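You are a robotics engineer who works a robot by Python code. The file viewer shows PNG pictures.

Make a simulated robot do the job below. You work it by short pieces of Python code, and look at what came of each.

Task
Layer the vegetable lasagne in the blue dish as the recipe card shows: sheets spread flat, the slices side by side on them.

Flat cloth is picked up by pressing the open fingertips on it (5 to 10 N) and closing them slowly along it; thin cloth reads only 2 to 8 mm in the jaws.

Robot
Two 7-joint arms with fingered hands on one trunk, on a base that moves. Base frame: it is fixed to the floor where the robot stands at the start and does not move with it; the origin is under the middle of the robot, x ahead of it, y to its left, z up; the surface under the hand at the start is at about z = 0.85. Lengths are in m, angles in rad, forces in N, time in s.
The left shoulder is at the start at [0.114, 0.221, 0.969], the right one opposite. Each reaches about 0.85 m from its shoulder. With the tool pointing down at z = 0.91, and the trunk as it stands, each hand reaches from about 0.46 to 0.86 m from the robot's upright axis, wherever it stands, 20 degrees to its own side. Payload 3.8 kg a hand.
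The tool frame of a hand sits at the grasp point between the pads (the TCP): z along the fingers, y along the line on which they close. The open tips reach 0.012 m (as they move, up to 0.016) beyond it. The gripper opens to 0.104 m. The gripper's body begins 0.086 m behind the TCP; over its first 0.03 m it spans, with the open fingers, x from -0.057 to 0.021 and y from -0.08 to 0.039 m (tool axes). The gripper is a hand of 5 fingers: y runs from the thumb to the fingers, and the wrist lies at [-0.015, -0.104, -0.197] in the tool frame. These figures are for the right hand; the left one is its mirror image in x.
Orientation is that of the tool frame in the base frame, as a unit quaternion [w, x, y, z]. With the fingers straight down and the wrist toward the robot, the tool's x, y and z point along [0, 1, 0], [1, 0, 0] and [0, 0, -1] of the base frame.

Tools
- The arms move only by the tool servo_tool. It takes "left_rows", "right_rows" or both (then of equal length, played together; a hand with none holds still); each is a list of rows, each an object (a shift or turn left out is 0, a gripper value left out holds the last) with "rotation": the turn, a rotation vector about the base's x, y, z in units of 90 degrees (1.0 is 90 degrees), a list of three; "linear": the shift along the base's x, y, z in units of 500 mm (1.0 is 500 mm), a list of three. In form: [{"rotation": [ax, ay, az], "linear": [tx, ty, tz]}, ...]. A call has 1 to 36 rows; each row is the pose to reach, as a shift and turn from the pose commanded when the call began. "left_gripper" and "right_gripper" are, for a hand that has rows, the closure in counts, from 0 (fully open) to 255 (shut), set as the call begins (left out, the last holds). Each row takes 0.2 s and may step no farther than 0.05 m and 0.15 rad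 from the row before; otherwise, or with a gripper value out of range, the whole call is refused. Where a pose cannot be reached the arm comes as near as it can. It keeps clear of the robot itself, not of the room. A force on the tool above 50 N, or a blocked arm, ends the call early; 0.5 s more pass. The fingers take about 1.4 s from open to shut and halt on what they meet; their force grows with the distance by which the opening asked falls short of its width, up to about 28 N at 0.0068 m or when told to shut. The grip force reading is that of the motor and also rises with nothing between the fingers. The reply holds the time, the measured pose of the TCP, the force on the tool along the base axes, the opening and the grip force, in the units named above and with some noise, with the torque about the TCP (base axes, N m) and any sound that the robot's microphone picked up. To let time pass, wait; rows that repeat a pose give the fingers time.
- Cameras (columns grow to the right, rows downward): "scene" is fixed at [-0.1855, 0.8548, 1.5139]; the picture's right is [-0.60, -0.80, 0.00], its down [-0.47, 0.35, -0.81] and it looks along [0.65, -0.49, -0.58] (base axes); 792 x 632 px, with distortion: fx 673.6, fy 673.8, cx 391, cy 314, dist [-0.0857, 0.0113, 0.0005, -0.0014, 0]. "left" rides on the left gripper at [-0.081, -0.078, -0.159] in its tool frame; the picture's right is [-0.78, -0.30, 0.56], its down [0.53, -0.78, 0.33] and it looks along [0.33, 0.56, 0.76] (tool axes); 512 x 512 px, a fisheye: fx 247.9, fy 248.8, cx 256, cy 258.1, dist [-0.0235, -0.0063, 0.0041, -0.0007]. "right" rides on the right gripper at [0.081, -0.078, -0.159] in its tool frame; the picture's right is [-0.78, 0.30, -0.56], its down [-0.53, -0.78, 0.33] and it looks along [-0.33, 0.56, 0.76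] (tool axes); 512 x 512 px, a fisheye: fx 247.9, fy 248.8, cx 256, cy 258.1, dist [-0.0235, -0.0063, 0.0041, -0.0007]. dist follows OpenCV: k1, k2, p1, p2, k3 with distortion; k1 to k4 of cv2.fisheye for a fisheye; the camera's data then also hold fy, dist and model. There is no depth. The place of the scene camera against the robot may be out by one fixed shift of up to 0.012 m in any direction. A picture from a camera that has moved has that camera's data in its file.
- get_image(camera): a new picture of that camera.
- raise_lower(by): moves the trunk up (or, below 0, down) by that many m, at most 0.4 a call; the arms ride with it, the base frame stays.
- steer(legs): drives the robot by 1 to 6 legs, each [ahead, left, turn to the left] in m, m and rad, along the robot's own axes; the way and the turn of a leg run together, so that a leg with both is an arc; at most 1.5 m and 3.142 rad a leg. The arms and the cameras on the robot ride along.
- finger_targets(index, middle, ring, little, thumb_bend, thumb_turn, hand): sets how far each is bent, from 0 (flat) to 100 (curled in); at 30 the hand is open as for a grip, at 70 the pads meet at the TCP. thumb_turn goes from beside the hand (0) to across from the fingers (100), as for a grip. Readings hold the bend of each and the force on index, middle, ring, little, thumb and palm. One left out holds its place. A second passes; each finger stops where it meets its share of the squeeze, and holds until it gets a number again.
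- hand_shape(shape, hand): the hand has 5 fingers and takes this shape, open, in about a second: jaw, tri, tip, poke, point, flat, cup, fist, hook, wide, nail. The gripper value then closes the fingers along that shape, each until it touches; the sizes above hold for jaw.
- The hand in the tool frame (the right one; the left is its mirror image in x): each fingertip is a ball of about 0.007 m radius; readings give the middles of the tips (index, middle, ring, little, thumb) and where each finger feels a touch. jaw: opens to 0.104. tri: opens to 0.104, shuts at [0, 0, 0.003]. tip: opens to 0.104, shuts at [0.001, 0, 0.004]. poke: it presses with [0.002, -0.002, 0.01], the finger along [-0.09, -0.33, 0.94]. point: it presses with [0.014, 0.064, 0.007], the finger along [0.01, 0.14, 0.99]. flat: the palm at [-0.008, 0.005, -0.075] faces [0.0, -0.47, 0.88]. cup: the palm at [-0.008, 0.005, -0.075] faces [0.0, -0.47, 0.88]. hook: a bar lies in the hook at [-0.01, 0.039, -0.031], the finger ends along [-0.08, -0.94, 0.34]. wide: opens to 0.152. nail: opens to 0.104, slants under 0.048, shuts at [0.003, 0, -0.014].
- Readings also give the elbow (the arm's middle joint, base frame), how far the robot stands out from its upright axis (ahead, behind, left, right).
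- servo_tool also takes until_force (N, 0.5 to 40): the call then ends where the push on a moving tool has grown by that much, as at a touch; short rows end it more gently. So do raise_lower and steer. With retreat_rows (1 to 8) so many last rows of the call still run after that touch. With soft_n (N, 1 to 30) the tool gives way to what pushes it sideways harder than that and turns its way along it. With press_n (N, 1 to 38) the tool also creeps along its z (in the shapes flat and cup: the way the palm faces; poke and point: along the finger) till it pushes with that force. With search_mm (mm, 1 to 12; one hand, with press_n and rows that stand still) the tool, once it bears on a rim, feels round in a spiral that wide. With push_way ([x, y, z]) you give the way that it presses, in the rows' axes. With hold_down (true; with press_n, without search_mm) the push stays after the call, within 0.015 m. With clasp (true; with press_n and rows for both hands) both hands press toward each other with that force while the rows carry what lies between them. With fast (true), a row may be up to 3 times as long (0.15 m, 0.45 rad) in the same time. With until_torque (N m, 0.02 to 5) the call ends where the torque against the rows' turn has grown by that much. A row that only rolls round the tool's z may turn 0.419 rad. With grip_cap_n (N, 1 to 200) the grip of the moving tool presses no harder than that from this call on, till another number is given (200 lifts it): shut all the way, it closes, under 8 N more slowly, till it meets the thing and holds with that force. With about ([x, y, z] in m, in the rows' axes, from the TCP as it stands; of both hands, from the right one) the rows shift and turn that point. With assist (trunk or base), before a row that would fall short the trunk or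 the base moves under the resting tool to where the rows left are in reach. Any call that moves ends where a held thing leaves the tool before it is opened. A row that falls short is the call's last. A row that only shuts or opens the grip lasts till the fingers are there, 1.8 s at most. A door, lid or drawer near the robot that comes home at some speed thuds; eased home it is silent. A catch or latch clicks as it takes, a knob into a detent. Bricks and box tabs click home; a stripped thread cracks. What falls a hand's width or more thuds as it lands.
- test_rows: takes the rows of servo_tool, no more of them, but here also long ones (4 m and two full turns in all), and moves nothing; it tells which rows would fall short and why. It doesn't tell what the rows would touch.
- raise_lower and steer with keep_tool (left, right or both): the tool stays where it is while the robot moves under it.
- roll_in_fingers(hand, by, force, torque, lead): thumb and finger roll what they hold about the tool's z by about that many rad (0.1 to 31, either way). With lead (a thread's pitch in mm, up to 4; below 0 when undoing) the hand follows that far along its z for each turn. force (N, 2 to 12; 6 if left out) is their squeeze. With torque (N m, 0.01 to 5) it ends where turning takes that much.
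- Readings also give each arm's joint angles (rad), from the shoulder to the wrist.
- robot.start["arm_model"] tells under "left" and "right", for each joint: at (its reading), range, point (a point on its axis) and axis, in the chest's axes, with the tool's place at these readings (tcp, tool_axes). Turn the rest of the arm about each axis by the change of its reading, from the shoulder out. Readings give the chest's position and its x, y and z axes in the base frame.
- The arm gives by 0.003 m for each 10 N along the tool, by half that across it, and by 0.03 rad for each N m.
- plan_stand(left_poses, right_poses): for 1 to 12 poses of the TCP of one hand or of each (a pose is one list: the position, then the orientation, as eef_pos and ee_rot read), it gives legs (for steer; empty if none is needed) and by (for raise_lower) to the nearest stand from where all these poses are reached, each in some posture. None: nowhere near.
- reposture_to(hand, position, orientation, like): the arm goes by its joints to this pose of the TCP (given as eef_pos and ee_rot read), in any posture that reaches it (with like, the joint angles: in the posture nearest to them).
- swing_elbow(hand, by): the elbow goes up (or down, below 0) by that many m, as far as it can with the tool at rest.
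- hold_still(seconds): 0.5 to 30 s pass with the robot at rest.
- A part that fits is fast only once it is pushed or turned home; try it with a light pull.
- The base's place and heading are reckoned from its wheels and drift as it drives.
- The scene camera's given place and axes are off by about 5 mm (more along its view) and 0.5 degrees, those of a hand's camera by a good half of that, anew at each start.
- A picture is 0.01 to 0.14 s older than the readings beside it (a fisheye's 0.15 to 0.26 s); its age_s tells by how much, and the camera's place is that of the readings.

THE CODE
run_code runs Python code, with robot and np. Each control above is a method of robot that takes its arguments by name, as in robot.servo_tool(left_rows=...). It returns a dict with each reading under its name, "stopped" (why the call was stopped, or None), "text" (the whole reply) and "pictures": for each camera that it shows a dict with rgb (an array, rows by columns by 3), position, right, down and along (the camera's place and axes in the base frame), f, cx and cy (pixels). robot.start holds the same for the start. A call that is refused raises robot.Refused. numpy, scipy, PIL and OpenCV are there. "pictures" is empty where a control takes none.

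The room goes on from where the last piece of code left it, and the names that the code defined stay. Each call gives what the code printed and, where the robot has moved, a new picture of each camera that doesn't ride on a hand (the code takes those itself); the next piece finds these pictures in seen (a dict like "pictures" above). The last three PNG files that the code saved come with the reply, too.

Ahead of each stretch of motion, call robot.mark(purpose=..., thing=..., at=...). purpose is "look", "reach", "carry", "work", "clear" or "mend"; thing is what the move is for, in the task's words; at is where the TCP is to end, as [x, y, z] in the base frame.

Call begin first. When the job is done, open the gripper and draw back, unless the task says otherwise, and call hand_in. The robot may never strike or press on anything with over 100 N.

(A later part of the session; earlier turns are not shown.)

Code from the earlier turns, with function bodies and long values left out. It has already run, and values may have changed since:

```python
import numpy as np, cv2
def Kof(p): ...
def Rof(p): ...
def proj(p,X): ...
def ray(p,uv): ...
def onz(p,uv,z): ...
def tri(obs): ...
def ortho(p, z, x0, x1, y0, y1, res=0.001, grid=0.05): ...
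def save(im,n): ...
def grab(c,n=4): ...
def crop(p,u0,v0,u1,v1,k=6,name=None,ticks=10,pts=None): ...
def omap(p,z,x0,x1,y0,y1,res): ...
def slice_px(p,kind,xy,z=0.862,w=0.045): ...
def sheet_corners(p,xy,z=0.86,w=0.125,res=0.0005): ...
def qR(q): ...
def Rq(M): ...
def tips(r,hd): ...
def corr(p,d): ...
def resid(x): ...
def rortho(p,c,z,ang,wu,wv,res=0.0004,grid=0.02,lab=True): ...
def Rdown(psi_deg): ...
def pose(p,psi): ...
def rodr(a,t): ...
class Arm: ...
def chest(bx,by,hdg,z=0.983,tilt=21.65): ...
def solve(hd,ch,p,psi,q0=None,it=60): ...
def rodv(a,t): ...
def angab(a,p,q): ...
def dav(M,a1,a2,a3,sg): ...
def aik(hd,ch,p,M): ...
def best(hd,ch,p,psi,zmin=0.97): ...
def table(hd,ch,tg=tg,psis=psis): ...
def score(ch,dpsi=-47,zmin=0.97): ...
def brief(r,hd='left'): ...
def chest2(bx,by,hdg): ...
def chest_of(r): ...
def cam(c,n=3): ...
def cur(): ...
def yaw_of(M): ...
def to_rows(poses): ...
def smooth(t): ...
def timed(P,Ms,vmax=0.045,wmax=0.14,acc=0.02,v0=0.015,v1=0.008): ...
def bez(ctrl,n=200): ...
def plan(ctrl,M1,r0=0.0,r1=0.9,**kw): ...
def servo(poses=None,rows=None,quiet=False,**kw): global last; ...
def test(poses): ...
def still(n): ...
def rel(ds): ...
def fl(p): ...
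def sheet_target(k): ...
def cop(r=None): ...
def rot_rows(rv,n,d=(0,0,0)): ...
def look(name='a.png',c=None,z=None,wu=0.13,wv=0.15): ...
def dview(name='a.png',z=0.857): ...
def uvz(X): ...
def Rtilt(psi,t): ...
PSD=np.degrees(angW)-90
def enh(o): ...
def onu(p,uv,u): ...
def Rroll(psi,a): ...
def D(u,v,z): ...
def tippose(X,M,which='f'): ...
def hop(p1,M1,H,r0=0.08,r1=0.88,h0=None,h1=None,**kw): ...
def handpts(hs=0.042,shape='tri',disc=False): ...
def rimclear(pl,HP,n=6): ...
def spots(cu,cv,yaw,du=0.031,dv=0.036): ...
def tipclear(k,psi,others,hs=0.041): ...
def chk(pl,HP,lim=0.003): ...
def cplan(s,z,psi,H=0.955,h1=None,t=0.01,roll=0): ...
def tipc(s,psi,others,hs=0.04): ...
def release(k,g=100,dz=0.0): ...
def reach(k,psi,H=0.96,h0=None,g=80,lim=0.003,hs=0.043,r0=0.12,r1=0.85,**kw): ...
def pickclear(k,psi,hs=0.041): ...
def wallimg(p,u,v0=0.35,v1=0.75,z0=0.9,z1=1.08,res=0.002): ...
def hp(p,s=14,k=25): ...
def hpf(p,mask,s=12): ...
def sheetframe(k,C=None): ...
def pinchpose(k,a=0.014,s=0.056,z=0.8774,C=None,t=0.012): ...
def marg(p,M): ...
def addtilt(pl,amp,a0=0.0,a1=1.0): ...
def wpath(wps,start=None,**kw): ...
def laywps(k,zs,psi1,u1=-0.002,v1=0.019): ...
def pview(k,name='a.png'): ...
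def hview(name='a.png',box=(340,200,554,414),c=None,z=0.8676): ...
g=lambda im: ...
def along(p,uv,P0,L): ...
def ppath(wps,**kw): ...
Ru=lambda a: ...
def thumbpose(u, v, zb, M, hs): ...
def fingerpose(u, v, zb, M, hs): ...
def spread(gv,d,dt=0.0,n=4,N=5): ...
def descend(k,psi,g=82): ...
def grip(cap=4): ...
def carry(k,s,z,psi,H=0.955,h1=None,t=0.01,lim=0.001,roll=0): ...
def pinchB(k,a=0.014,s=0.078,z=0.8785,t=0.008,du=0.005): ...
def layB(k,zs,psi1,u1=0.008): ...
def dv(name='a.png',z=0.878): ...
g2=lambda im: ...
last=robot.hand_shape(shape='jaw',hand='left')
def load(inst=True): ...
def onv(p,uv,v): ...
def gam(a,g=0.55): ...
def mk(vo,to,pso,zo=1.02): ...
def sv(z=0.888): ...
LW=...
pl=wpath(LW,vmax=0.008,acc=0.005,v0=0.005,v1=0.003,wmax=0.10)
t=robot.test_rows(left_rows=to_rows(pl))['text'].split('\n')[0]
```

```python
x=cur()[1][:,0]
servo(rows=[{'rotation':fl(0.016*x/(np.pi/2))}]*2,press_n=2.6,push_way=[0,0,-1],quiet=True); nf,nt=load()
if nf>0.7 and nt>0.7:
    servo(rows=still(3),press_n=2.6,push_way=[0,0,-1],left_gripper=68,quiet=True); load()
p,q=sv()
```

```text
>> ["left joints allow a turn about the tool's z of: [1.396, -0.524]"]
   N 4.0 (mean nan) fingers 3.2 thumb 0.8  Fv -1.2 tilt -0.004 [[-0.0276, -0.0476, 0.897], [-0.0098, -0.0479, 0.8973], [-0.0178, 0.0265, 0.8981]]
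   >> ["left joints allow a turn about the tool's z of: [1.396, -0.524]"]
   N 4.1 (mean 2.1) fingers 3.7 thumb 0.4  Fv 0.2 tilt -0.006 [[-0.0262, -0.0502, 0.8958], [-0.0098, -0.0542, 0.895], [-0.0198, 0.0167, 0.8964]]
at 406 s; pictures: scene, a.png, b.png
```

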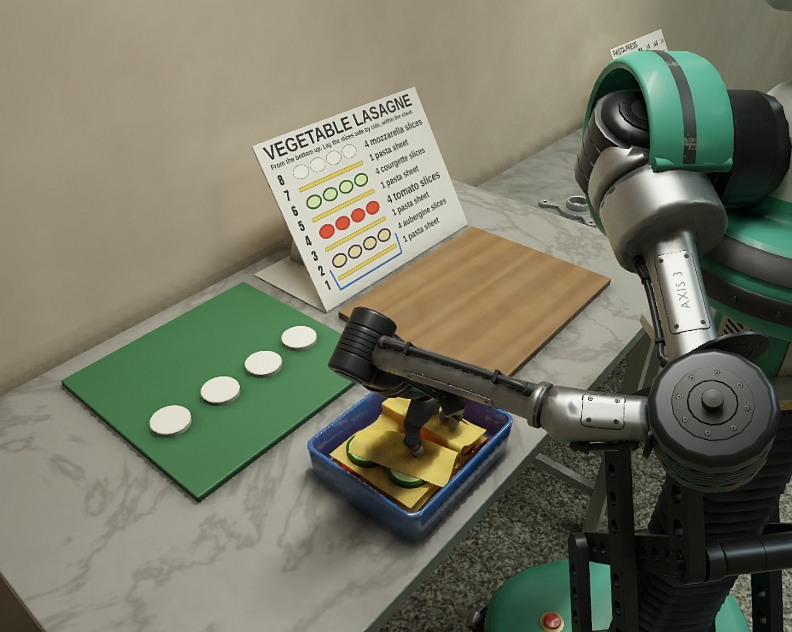

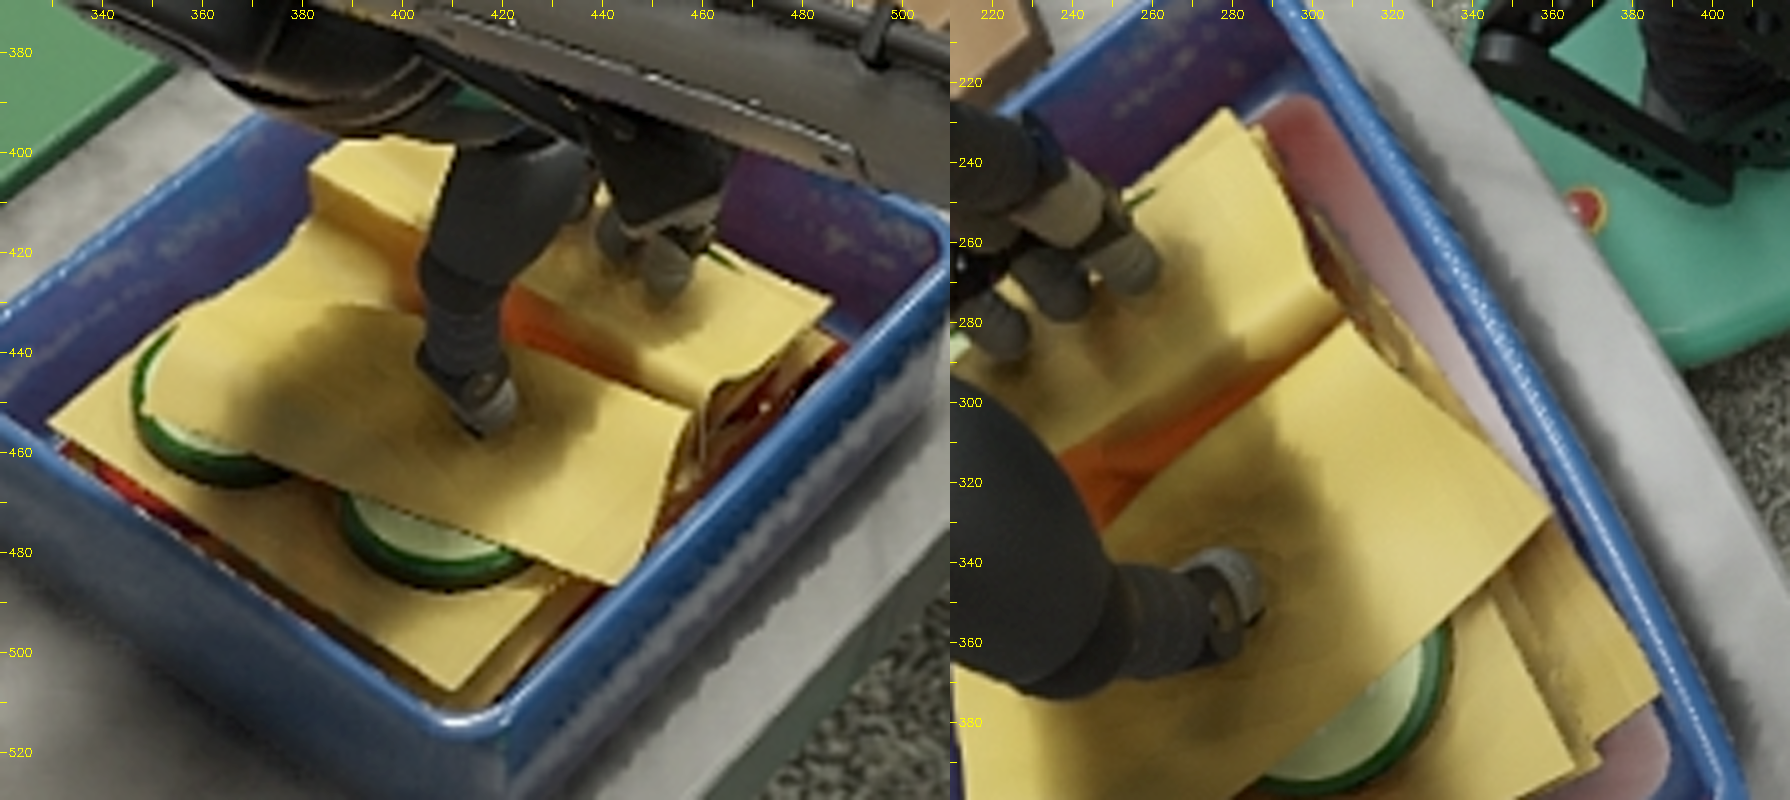

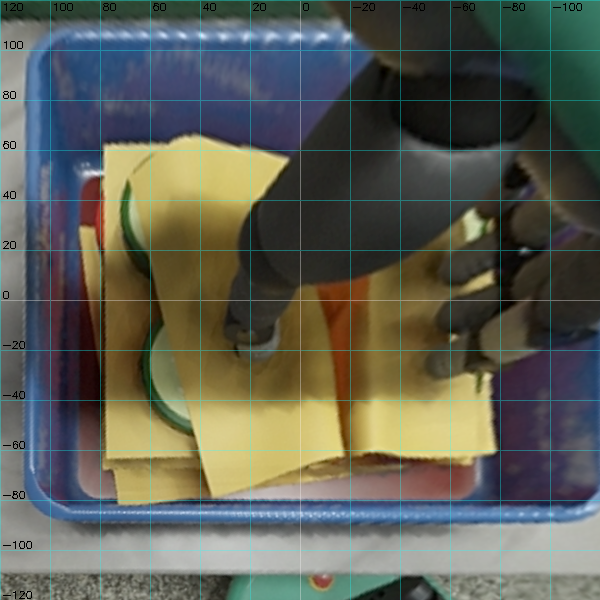

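```python
print(last['text'])
```

```text
time_s: 406.1
left_eef_pos: [0.2616, 0.4506, 0.8994]
left_ee_rot: [-0.003, 0.995, 0.095, 0.001]
left_wrist_force: [-0.4, 0.1, 4.1]
left_mean force: [0.3, 0.28, 2.15]
left_wrist_torque: [-0.14, 0.01, -0.01]
left_grip_width: 0.0585
left_grasp_force: 4.1
left_shape: jaw
left_bend: [46.0, 44.0, 45.0, 45.0, 50.0, 100.0]
left_finger forces: [0.0, 0.1, 0.0, 0.0, 0.1, 0.0]
left_fingertips: [[-0.0059, 0.038, 0.0034], [0.0107, 0.0414, 0.0042], [0.0278, 0.0395, 0.0001], [0.0419, 0.0421, -0.0125], [-0.0017, -0.0291, 0.0032]]
left_joint angles: [-1.152, -0.051, 1.162, 2.192, 1.648, -1.574, -1.744]
left_elbow: [-0.0406, 0.4274, 1.1495]
right_eef_pos: [0.4536, -0.1127, 1.4183]
right_ee_rot: [-0.001, 0.875, 0.484, 0.002]
right_wrist_force: [-0.5, -0.4, 0.4]
right_mean force: [-0.09, -0.06, -0.4]
right_wrist_torque: [0.0, -0.06, -0.02]
right_grip_width: 0.1038
right_grasp_force: 0.1
right_shape: jaw
right_bend: [30.0, 30.0, 30.0, 30.0, 30.0, 97.0]
right_finger forces: [0.0, 0.0, 0.0, 0.0, 0.0, 0.0]
right_fingertips: [[0.0064, 0.058, 0.003], [-0.0108, 0.0583, 0.0041], [-0.0282, 0.0585, -0.0006], [-0.0427, 0.0563, -0.0191], [0.0, -0.0588, 0.002]]
right_joint angles: [2.262, 0.148, -1.342, 1.206, -1.644, 1.784, -2.091]
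right_elbow: [0.1261, -0.2356, 1.4503]
left joints allow a turn about the tool's z of: [1.396, -0.524]
trunk travel left (down, up): [-0.337, 0.119]
robot x, y, heading: [0.0388, 0.0966, -0.563]
stands out: [0.537, 0.371, 0.563, 0.348]
chest position: [0.0248, 0.1065, 1.268]
chest axes: [[0.8453, -0.5329, -0.0383], [0.5333, 0.8459, 0.0003], [0.0323, -0.0207, 0.9993]]
at 406 s; pictures: none, as the robot has not moved
```

```python
r=robot.get_image(camera='left'); print([k for k in r.keys()]); print(r['text'][:900])
p,q=sv()
```

```text
['stopped', 'text', 'taken', 'pictures']
taken
at 407 s; pictures: a.png, b.png
```

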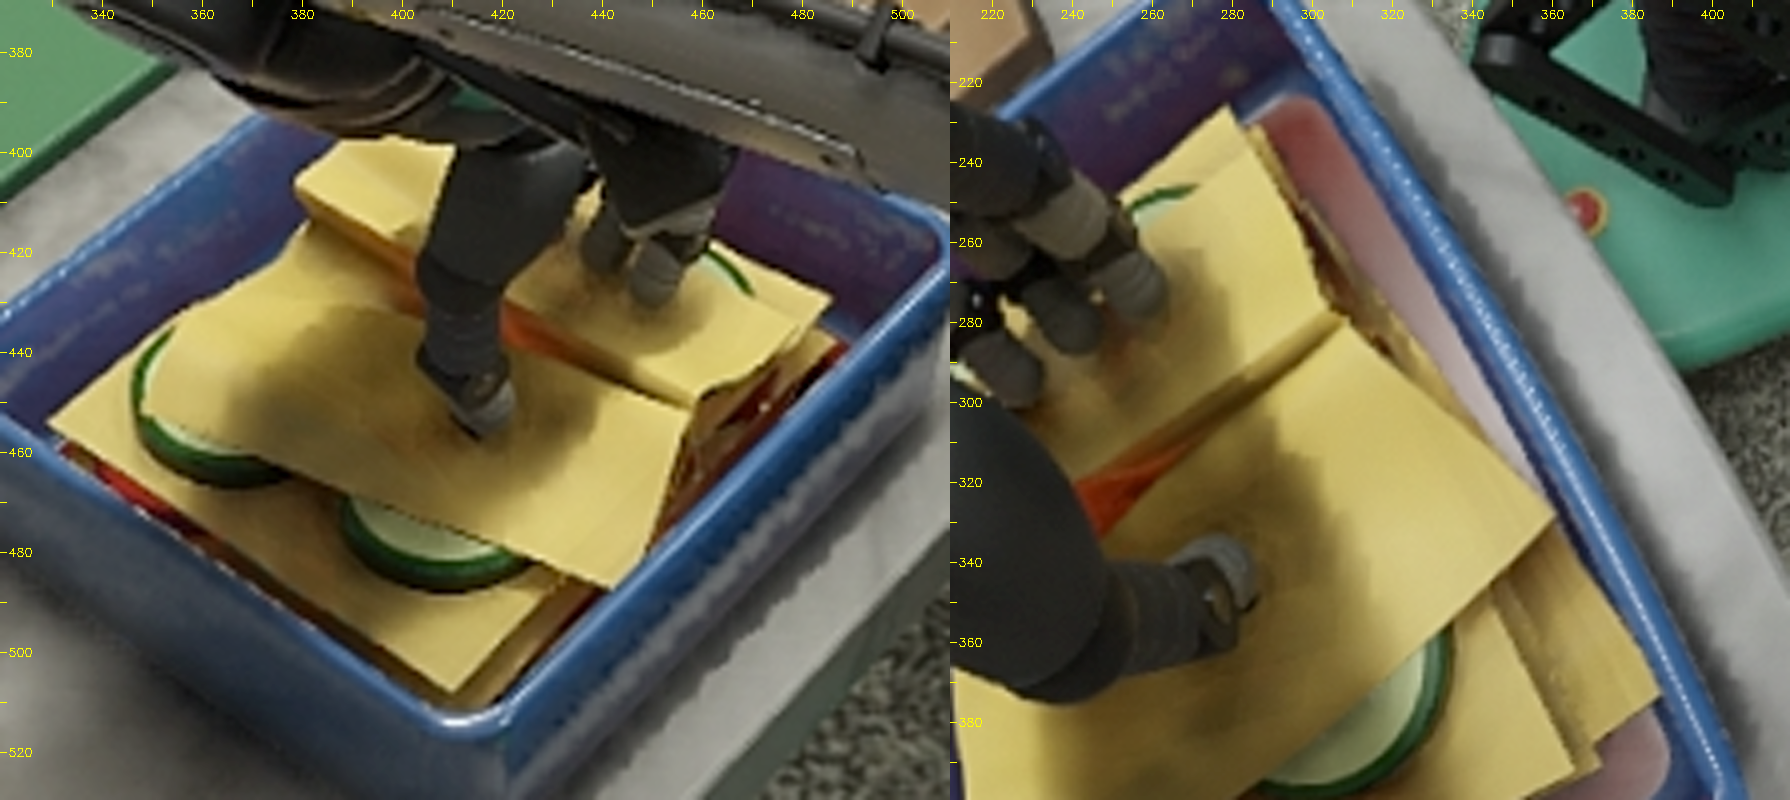

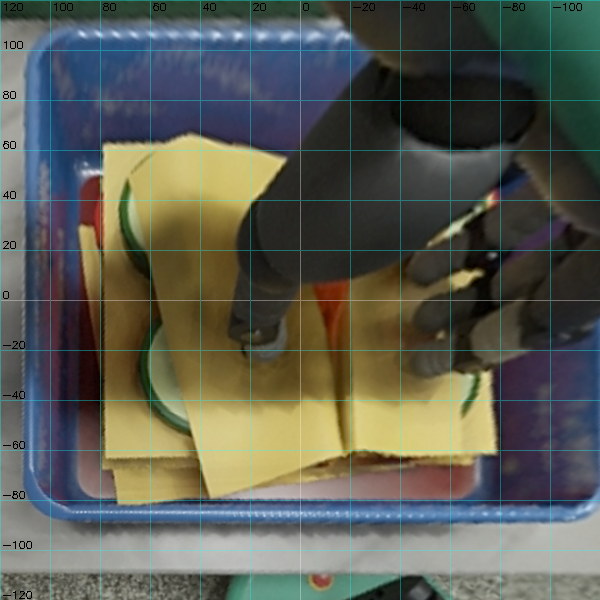

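```python
robot.mark(purpose='mend',thing='pasta sheet',at=fl(D(-0.017,0.013,0.902)))
servo(rows=rel([(0,0,0.005),(0,0,0.006)]),quiet=True); load(); print(last['left_fingertips'],last['left_bend'],last['left_grasp_force'],last['left_grip_width'])
p,q=sv()
for psi in (PSD-2,PSD+4,PSD+10):
    Mt=Rtilt(psi,0.08); a=thumbpose(-0.028,0.018,0.8925,Mt,0.046); b=thumbpose(-0.017,0.05,0.89,Mt,0.046)
    print(psi-PSD,uvz(a[0]),robot.test_rows(left_rows=to_rows([a,b]))['text'].split('\n')[0],rimclear([a,b],handpts(0.046,'jaw')))
```

```text
>> ["left joints allow a turn about the tool's z of: [1.396, -0.524]"]
   N -0.3 (mean nan) fingers -0.1 thumb -0.2  Fv 0.2 tilt -0.006 [[-0.027, -0.0532, 0.902], [-0.0096, -0.054, 0.9017], [-0.0181, 0.033, 0.9033]]
[[-0.006, 0.0425, 0.0037], [0.0114, 0.0428, 0.0041], [0.0281, 0.043, 0.0006], [0.0427, 0.0447, -0.0131], [0.0, -0.0439, 0.003]] [42.0, 42.0, 43.0, 43.0, 45.0, 99.0] 0.0 0.07
-2.0 [[-0.0296 -0.0276  0.9062]] every row is in reach [0.021 0.021]
4.0 [[-0.0248 -0.0275  0.9062]] every row is in reach [0.021 0.021]
10.0 [[-0.0201 -0.0269  0.9062]] every row is in reach [0.022 0.022]
at 408 s; pictures: scene, a.png, b.png
```

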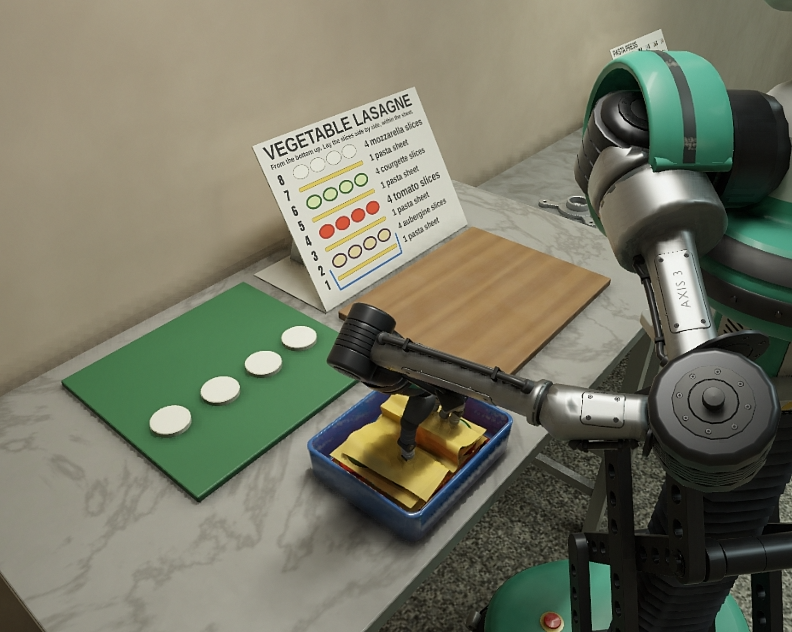

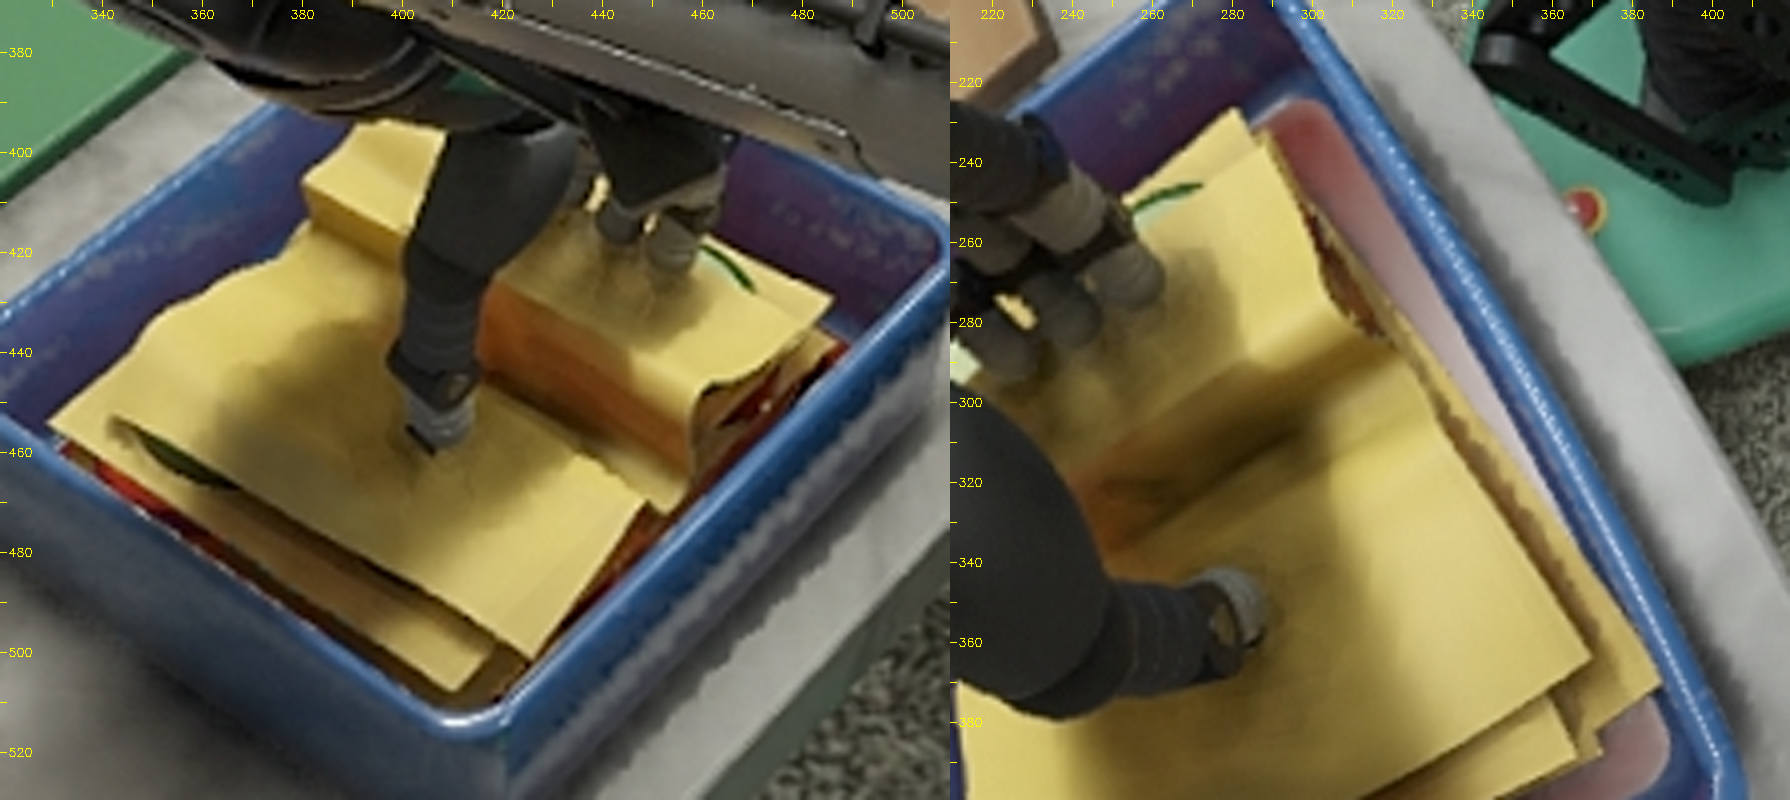

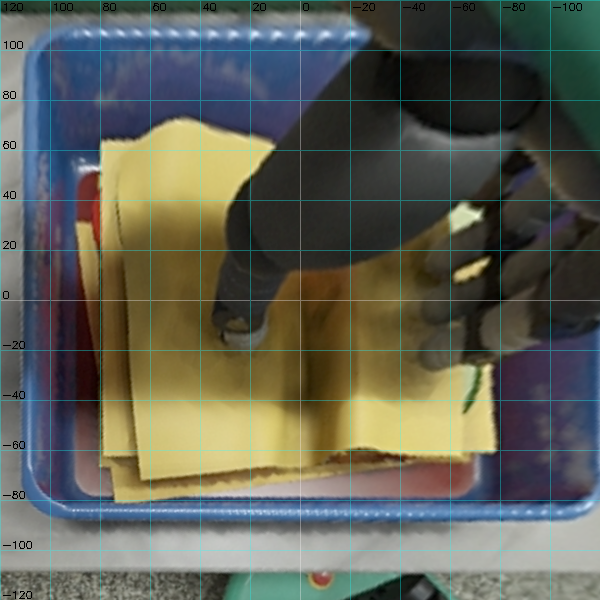

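```python
Mt=Rtilt(PSD-2,0.002)
servo([(D(-0.020,-0.009,0.9055),Mt),(D(-0.020,-0.006,0.9045),Mt),(D(-0.020,-0.006,0.903),Mt),(D(-0.020,-0.006,0.9015),Mt)],left_gripper=125,quiet=True); load()
servo(rows=still(4),press_n=2.8,push_way=[0,0,-1],quiet=True); load(); print(last['left_bend'],last['left_fingertips'])
p,q=sv()
```

```text
>> ["left joints allow a turn about the tool's z of: [1.396, -0.524]"]
   N 1.9 (mean nan) fingers 1.5 thumb 0.4  Fv 0.0 tilt -0.000 [[-0.0269, -0.0409, 0.8963], [-0.0099, -0.0404, 0.8957], [-0.0184, 0.0269, 0.8968]]
   >> ["left joints allow a turn about the tool's z of: [1.396, -0.524]"]
   N 2.4 (mean 2.5) fingers 1.7 thumb 0.7  Fv -0.1 tilt -0.000 [[-0.0271, -0.0411, 0.8953], [-0.0109, -0.0413, 0.8956], [-0.0185, 0.027, 0.8964]]
[49.0, 49.0, 49.0, 50.0, 50.0, 100.0] [[-0.0059, 0.0343, 0.0045], [0.0103, 0.034, 0.0041], [0.0275, 0.0343, 0.0006], [0.043, 0.0355, -0.0122], [0.0004, -0.0341, 0.0034]]
at 410 s; pictures: scene, a.png, b.png
```

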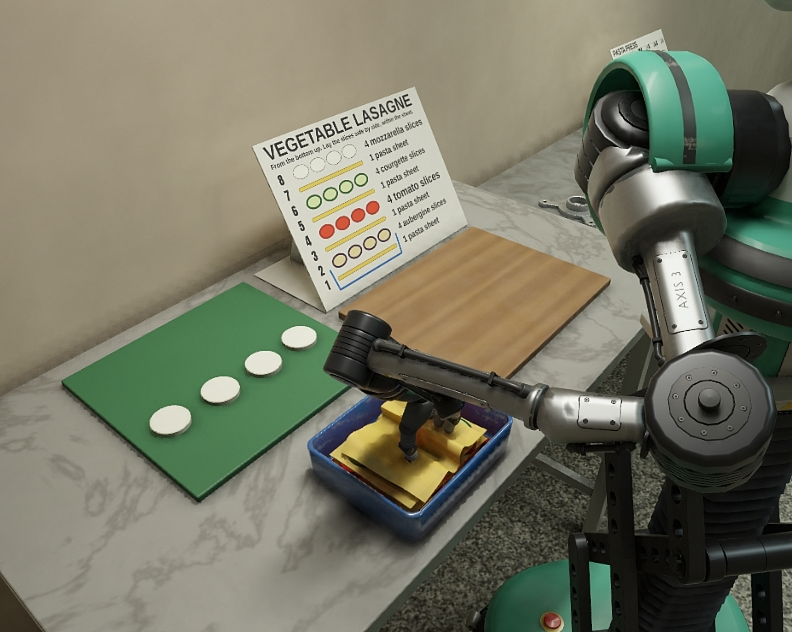

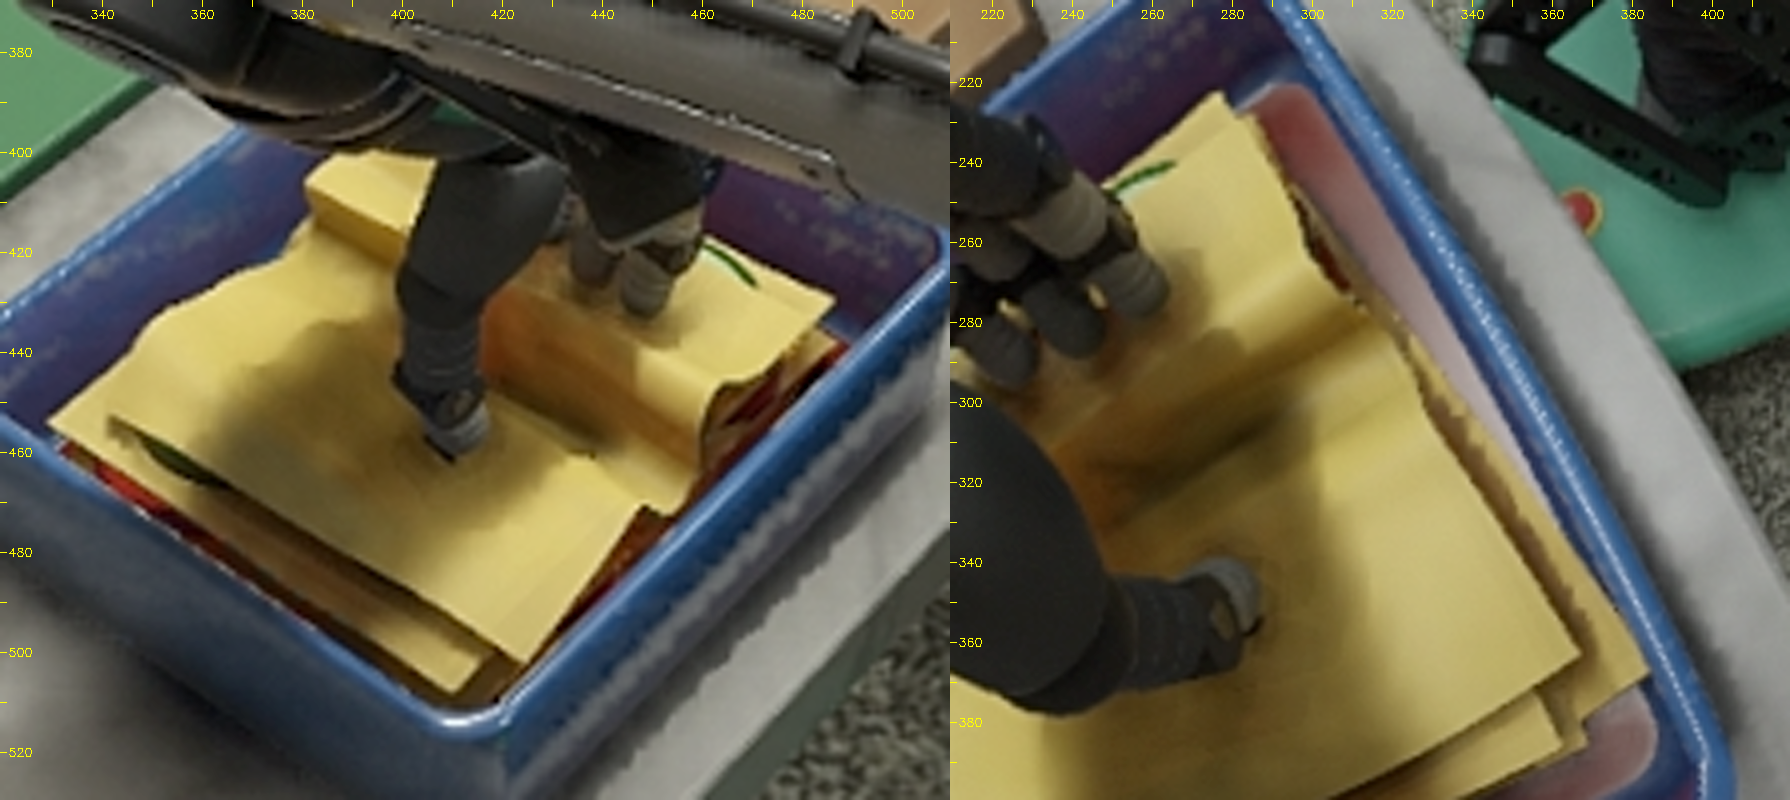

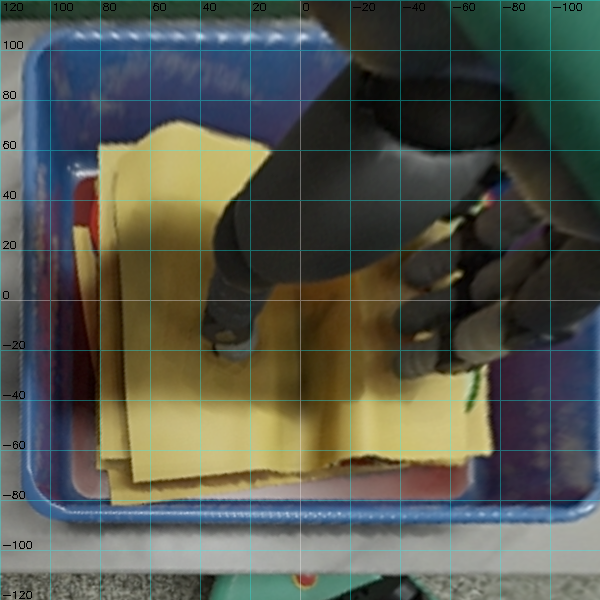

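```python
robot.mark(purpose='work',thing='pasta sheet',at=fl(cur()[0]))
last=robot.finger_targets(index=36,middle=36,ring=36,little=36,hand='left'); load(); print(last['left_bend'],last['left_fingertips'],last['left_grasp_force'])
p,q=sv()
```

```text
N 1.5 (mean 2.8) fingers 1.5 thumb -0.0  Fv 1.1 tilt -0.000 [[-0.0284, -0.0578, 0.8961], [-0.0105, -0.0569, 0.8961], [-0.0185, 0.0274, 0.8966]]
[36.0, 37.0, 36.0, 40.0, 48.0, 100.0] [[-0.0066, 0.0513, 0.0039], [0.0112, 0.0498, 0.0038], [0.0284, 0.052, -0.0007], [0.0417, 0.048, -0.015], [0.0004, -0.0341, 0.0034]] 0.0
at 412 s; pictures: scene, a.png, b.png
```

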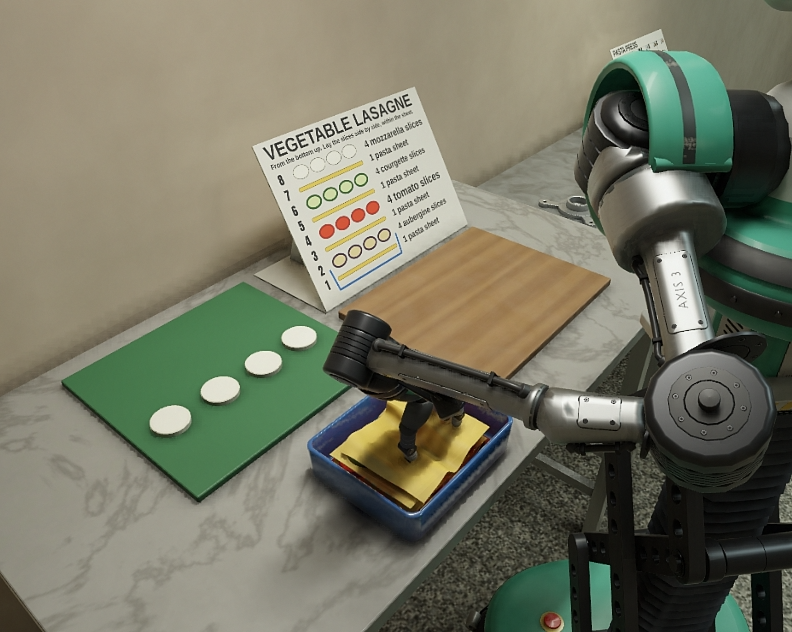

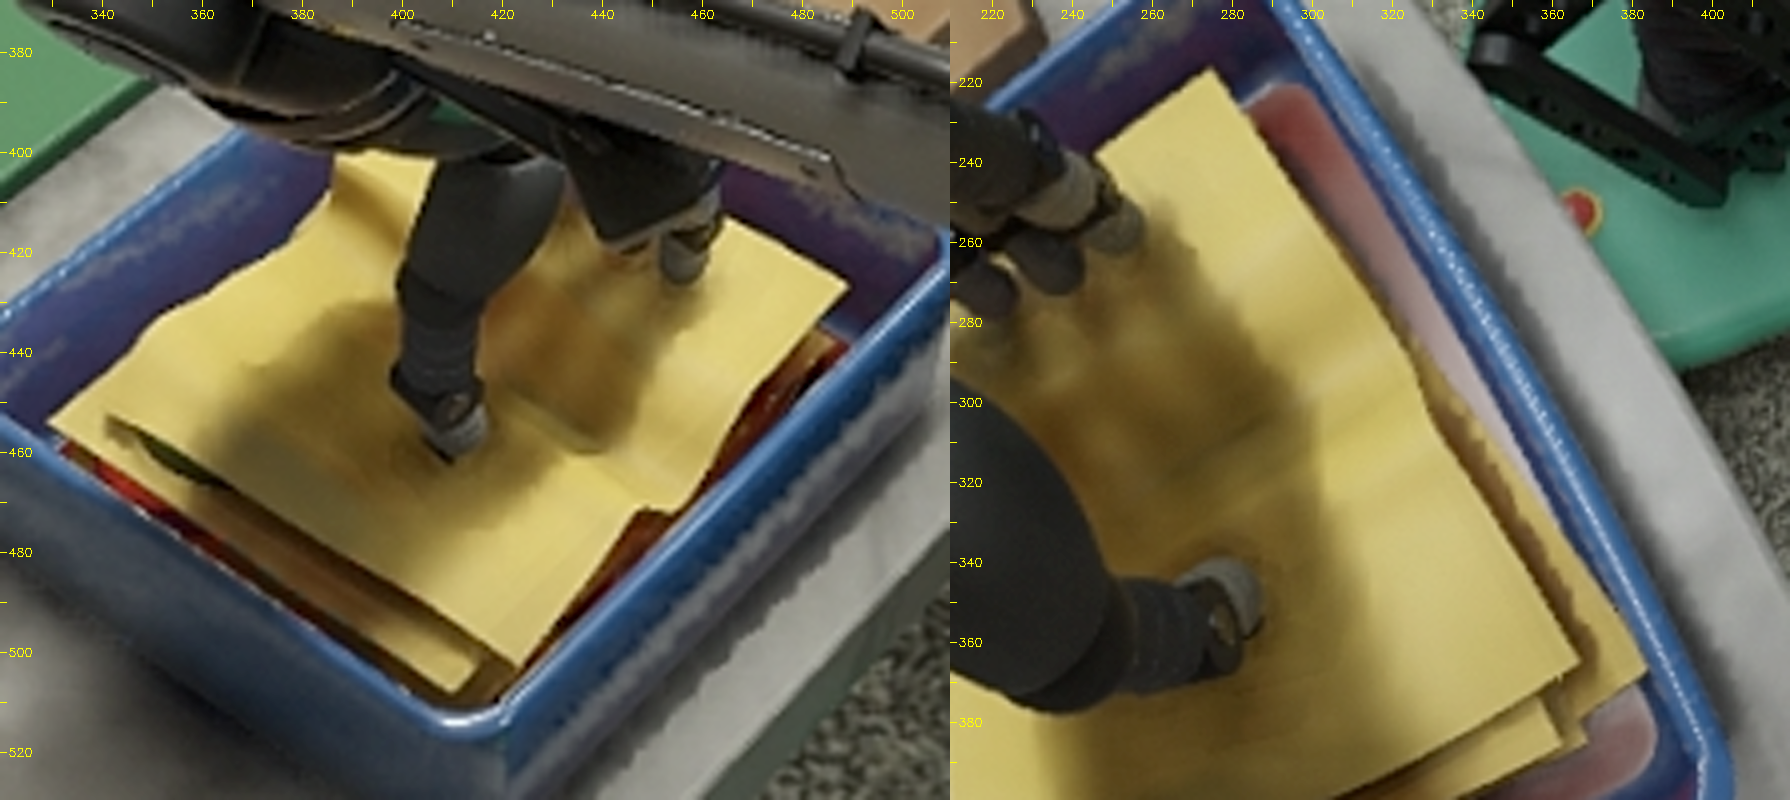

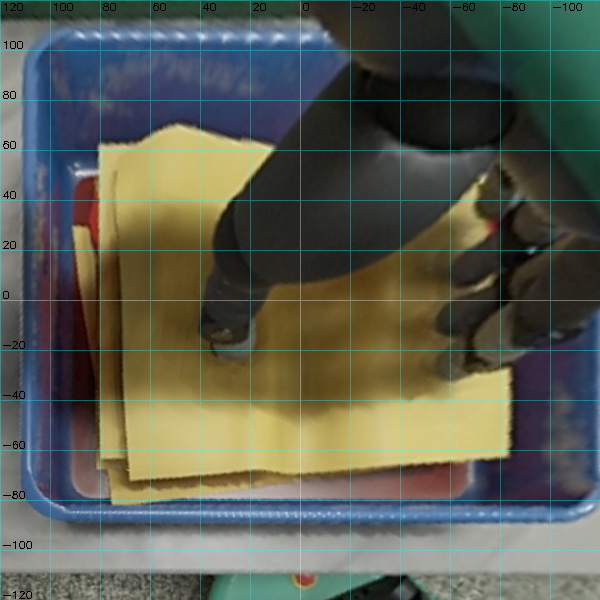

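```python
x=cur()[1][:,0]
servo(rows=[{'rotation':fl(-0.005*x/(np.pi/2))}]*3,press_n=2.8,push_way=[0,0,-1],quiet=True); nf,nt=load()
last=robot.finger_targets(thumb_bend=39,hand='left'); load(); print(last['left_bend'],last['left_fingertips'],last['left_grasp_force'])
p,q=sv()
```

```text
>> ["left joints allow a turn about the tool's z of: [1.396, -0.524]"]
   N 1.8 (mean 1.6) fingers 1.1 thumb 0.7  Fv -0.2 tilt -0.000 [[-0.029, -0.058, 0.8951], [-0.0112, -0.0571, 0.8951], [-0.0192, 0.0271, 0.8956]]
   N 3.1 (mean 2.7) fingers 2.2 thumb 0.9  Fv 0.9 tilt -0.000 [[-0.0291, -0.058, 0.8953], [-0.0113, -0.0571, 0.8953], [-0.0172, 0.0416, 0.8957]]
[36.0, 37.0, 36.0, 38.0, 39.0, 100.0] [[-0.0066, 0.0513, 0.0039], [0.0112, 0.0498, 0.0038], [0.0284, 0.052, -0.0007], [0.0421, 0.0504, -0.0155], [0.002, -0.0486, 0.0035]] 0.0
at 413 s; pictures: scene, a.png, b.png
```

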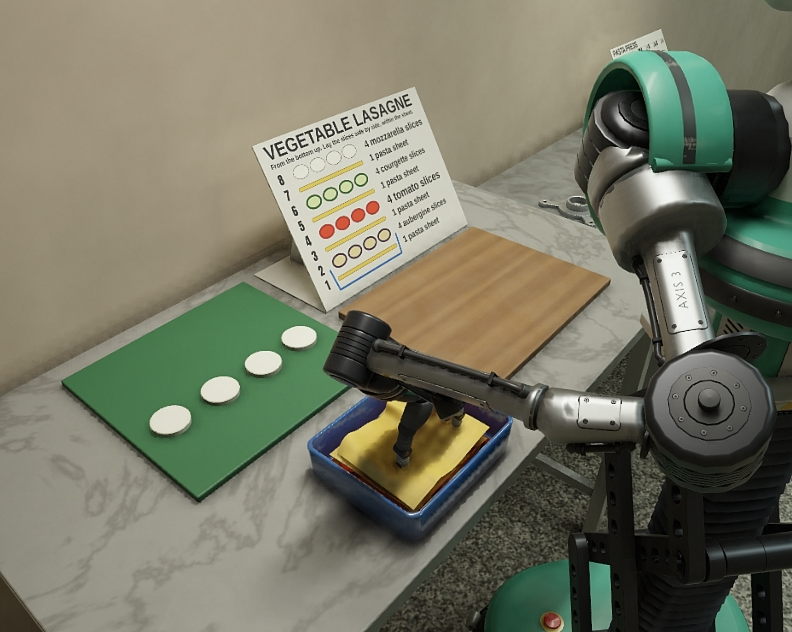

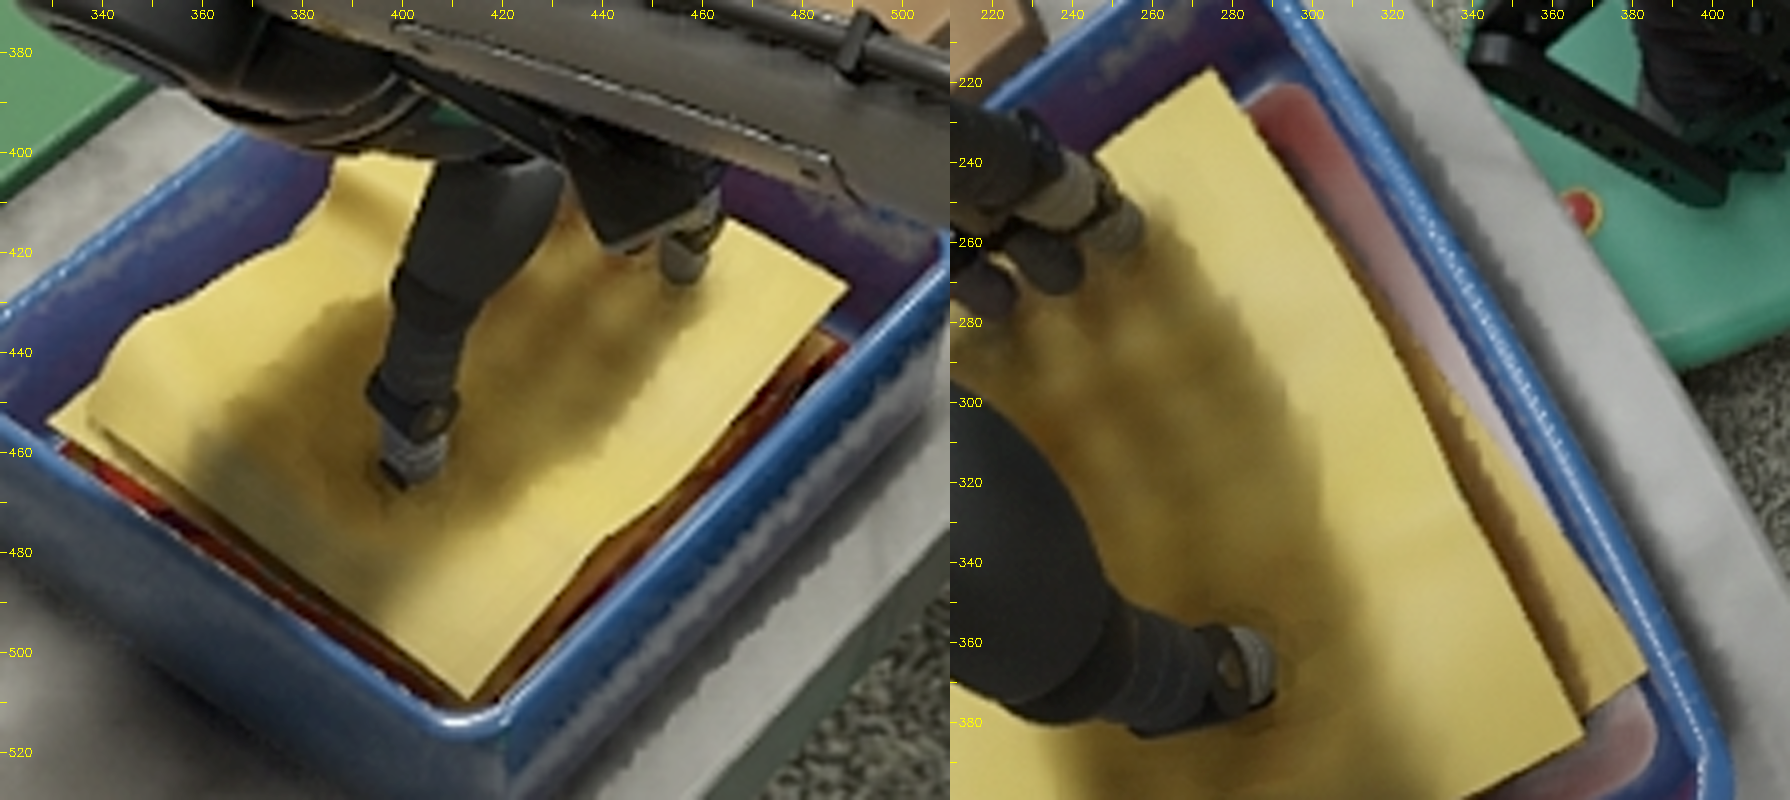

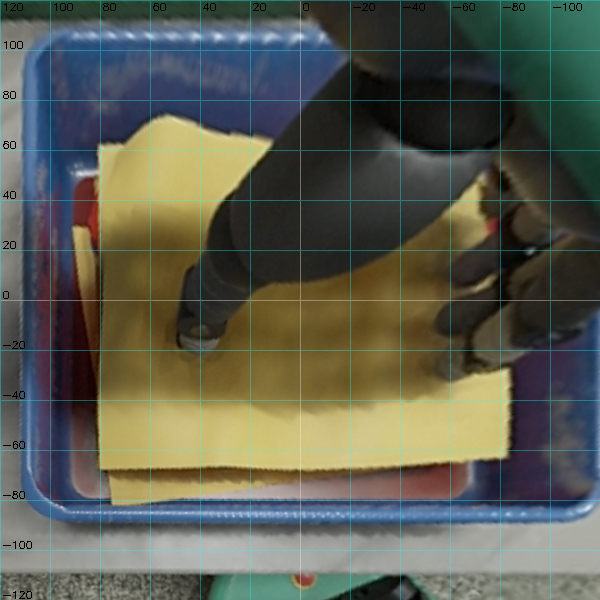

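```python
last=robot.hold_still(seconds=4); load()
p0,M0=cur()
robot.mark(purpose='clear',thing='pasta sheet',at=fl(D(-0.005,-0.004,0.935)))
servo(plan([p0+[0,0,0.02],D(-0.005,-0.004,0.935)],Rtilt(PSD+6,0.0),vmax=0.015,v0=0.004,v1=0.006),quiet=True)
p,q=sv(0.89)
```

```text
N 2.3 (mean 2.7) fingers 2.0 thumb 0.3  Fv -0.2 tilt -0.000 [[-0.029, -0.058, 0.8953], [-0.0112, -0.0571, 0.8953], [-0.0171, 0.0415, 0.8957]]
   >> ["left joints allow a turn about the tool's z of: [1.222, -0.524]", 'stopped in row 3 (left hand): the held thing left the tool; the commanded pose is now the measured one']
at 418 s; pictures: scene, a.png, b.png
```

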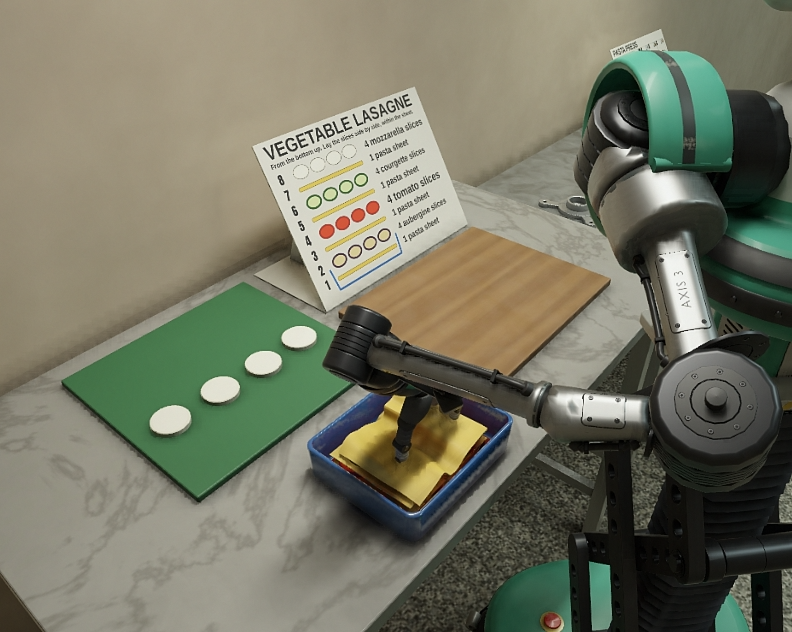

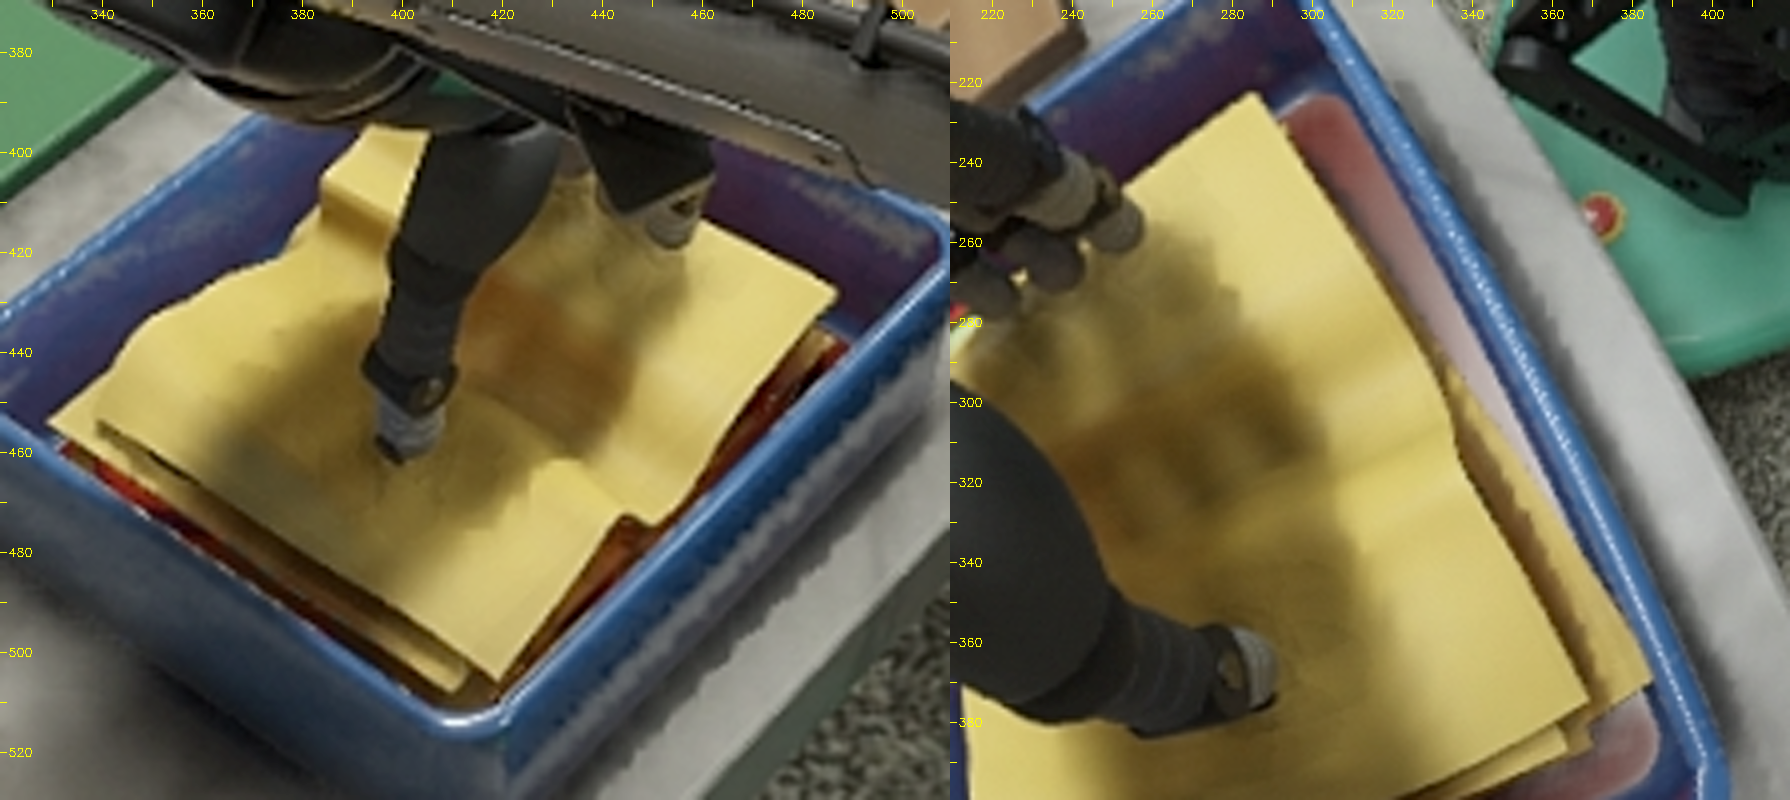

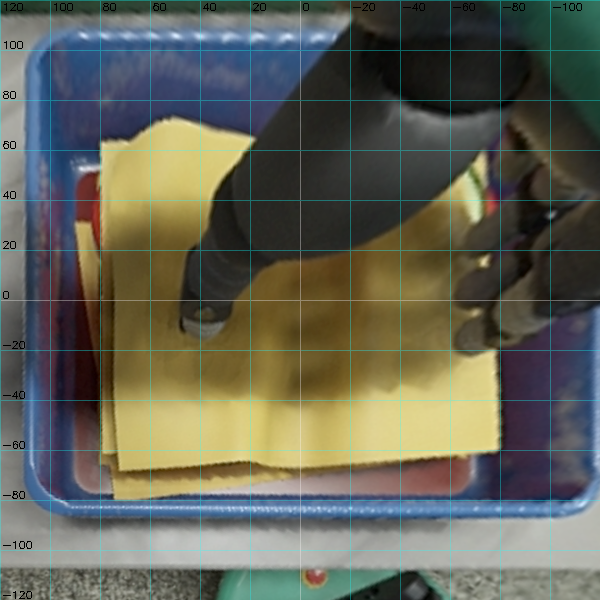

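```python
Mt=Rtilt(PSD-2,0.002); p0,M0=cur(); print(uvz(p0))
robot.mark(purpose='work',thing='pasta sheet',at=fl(D(0.035,-0.003,0.899)))
pl=plan([p0+[0,0,0.012],D(0.02,-0.003,0.922),D(0.035,-0.003,0.92)],Mt,vmax=0.015,v0=0.006,v1=0.005)
print(rimclear(pl,handpts(0.052,'jaw')))
servo(pl,quiet=True)
last=robot.hand_shape(shape='tri',hand='left')
p,q=sv(0.89)
```

```text
[[-0.0176 -0.0059  0.9098]]
[0.037 0.039 0.035 0.027 0.02 ]
   >> ["left joints allow a turn about the tool's z of: [1.396, -0.873]"]
at 421 s; pictures: scene, a.png, b.png
```

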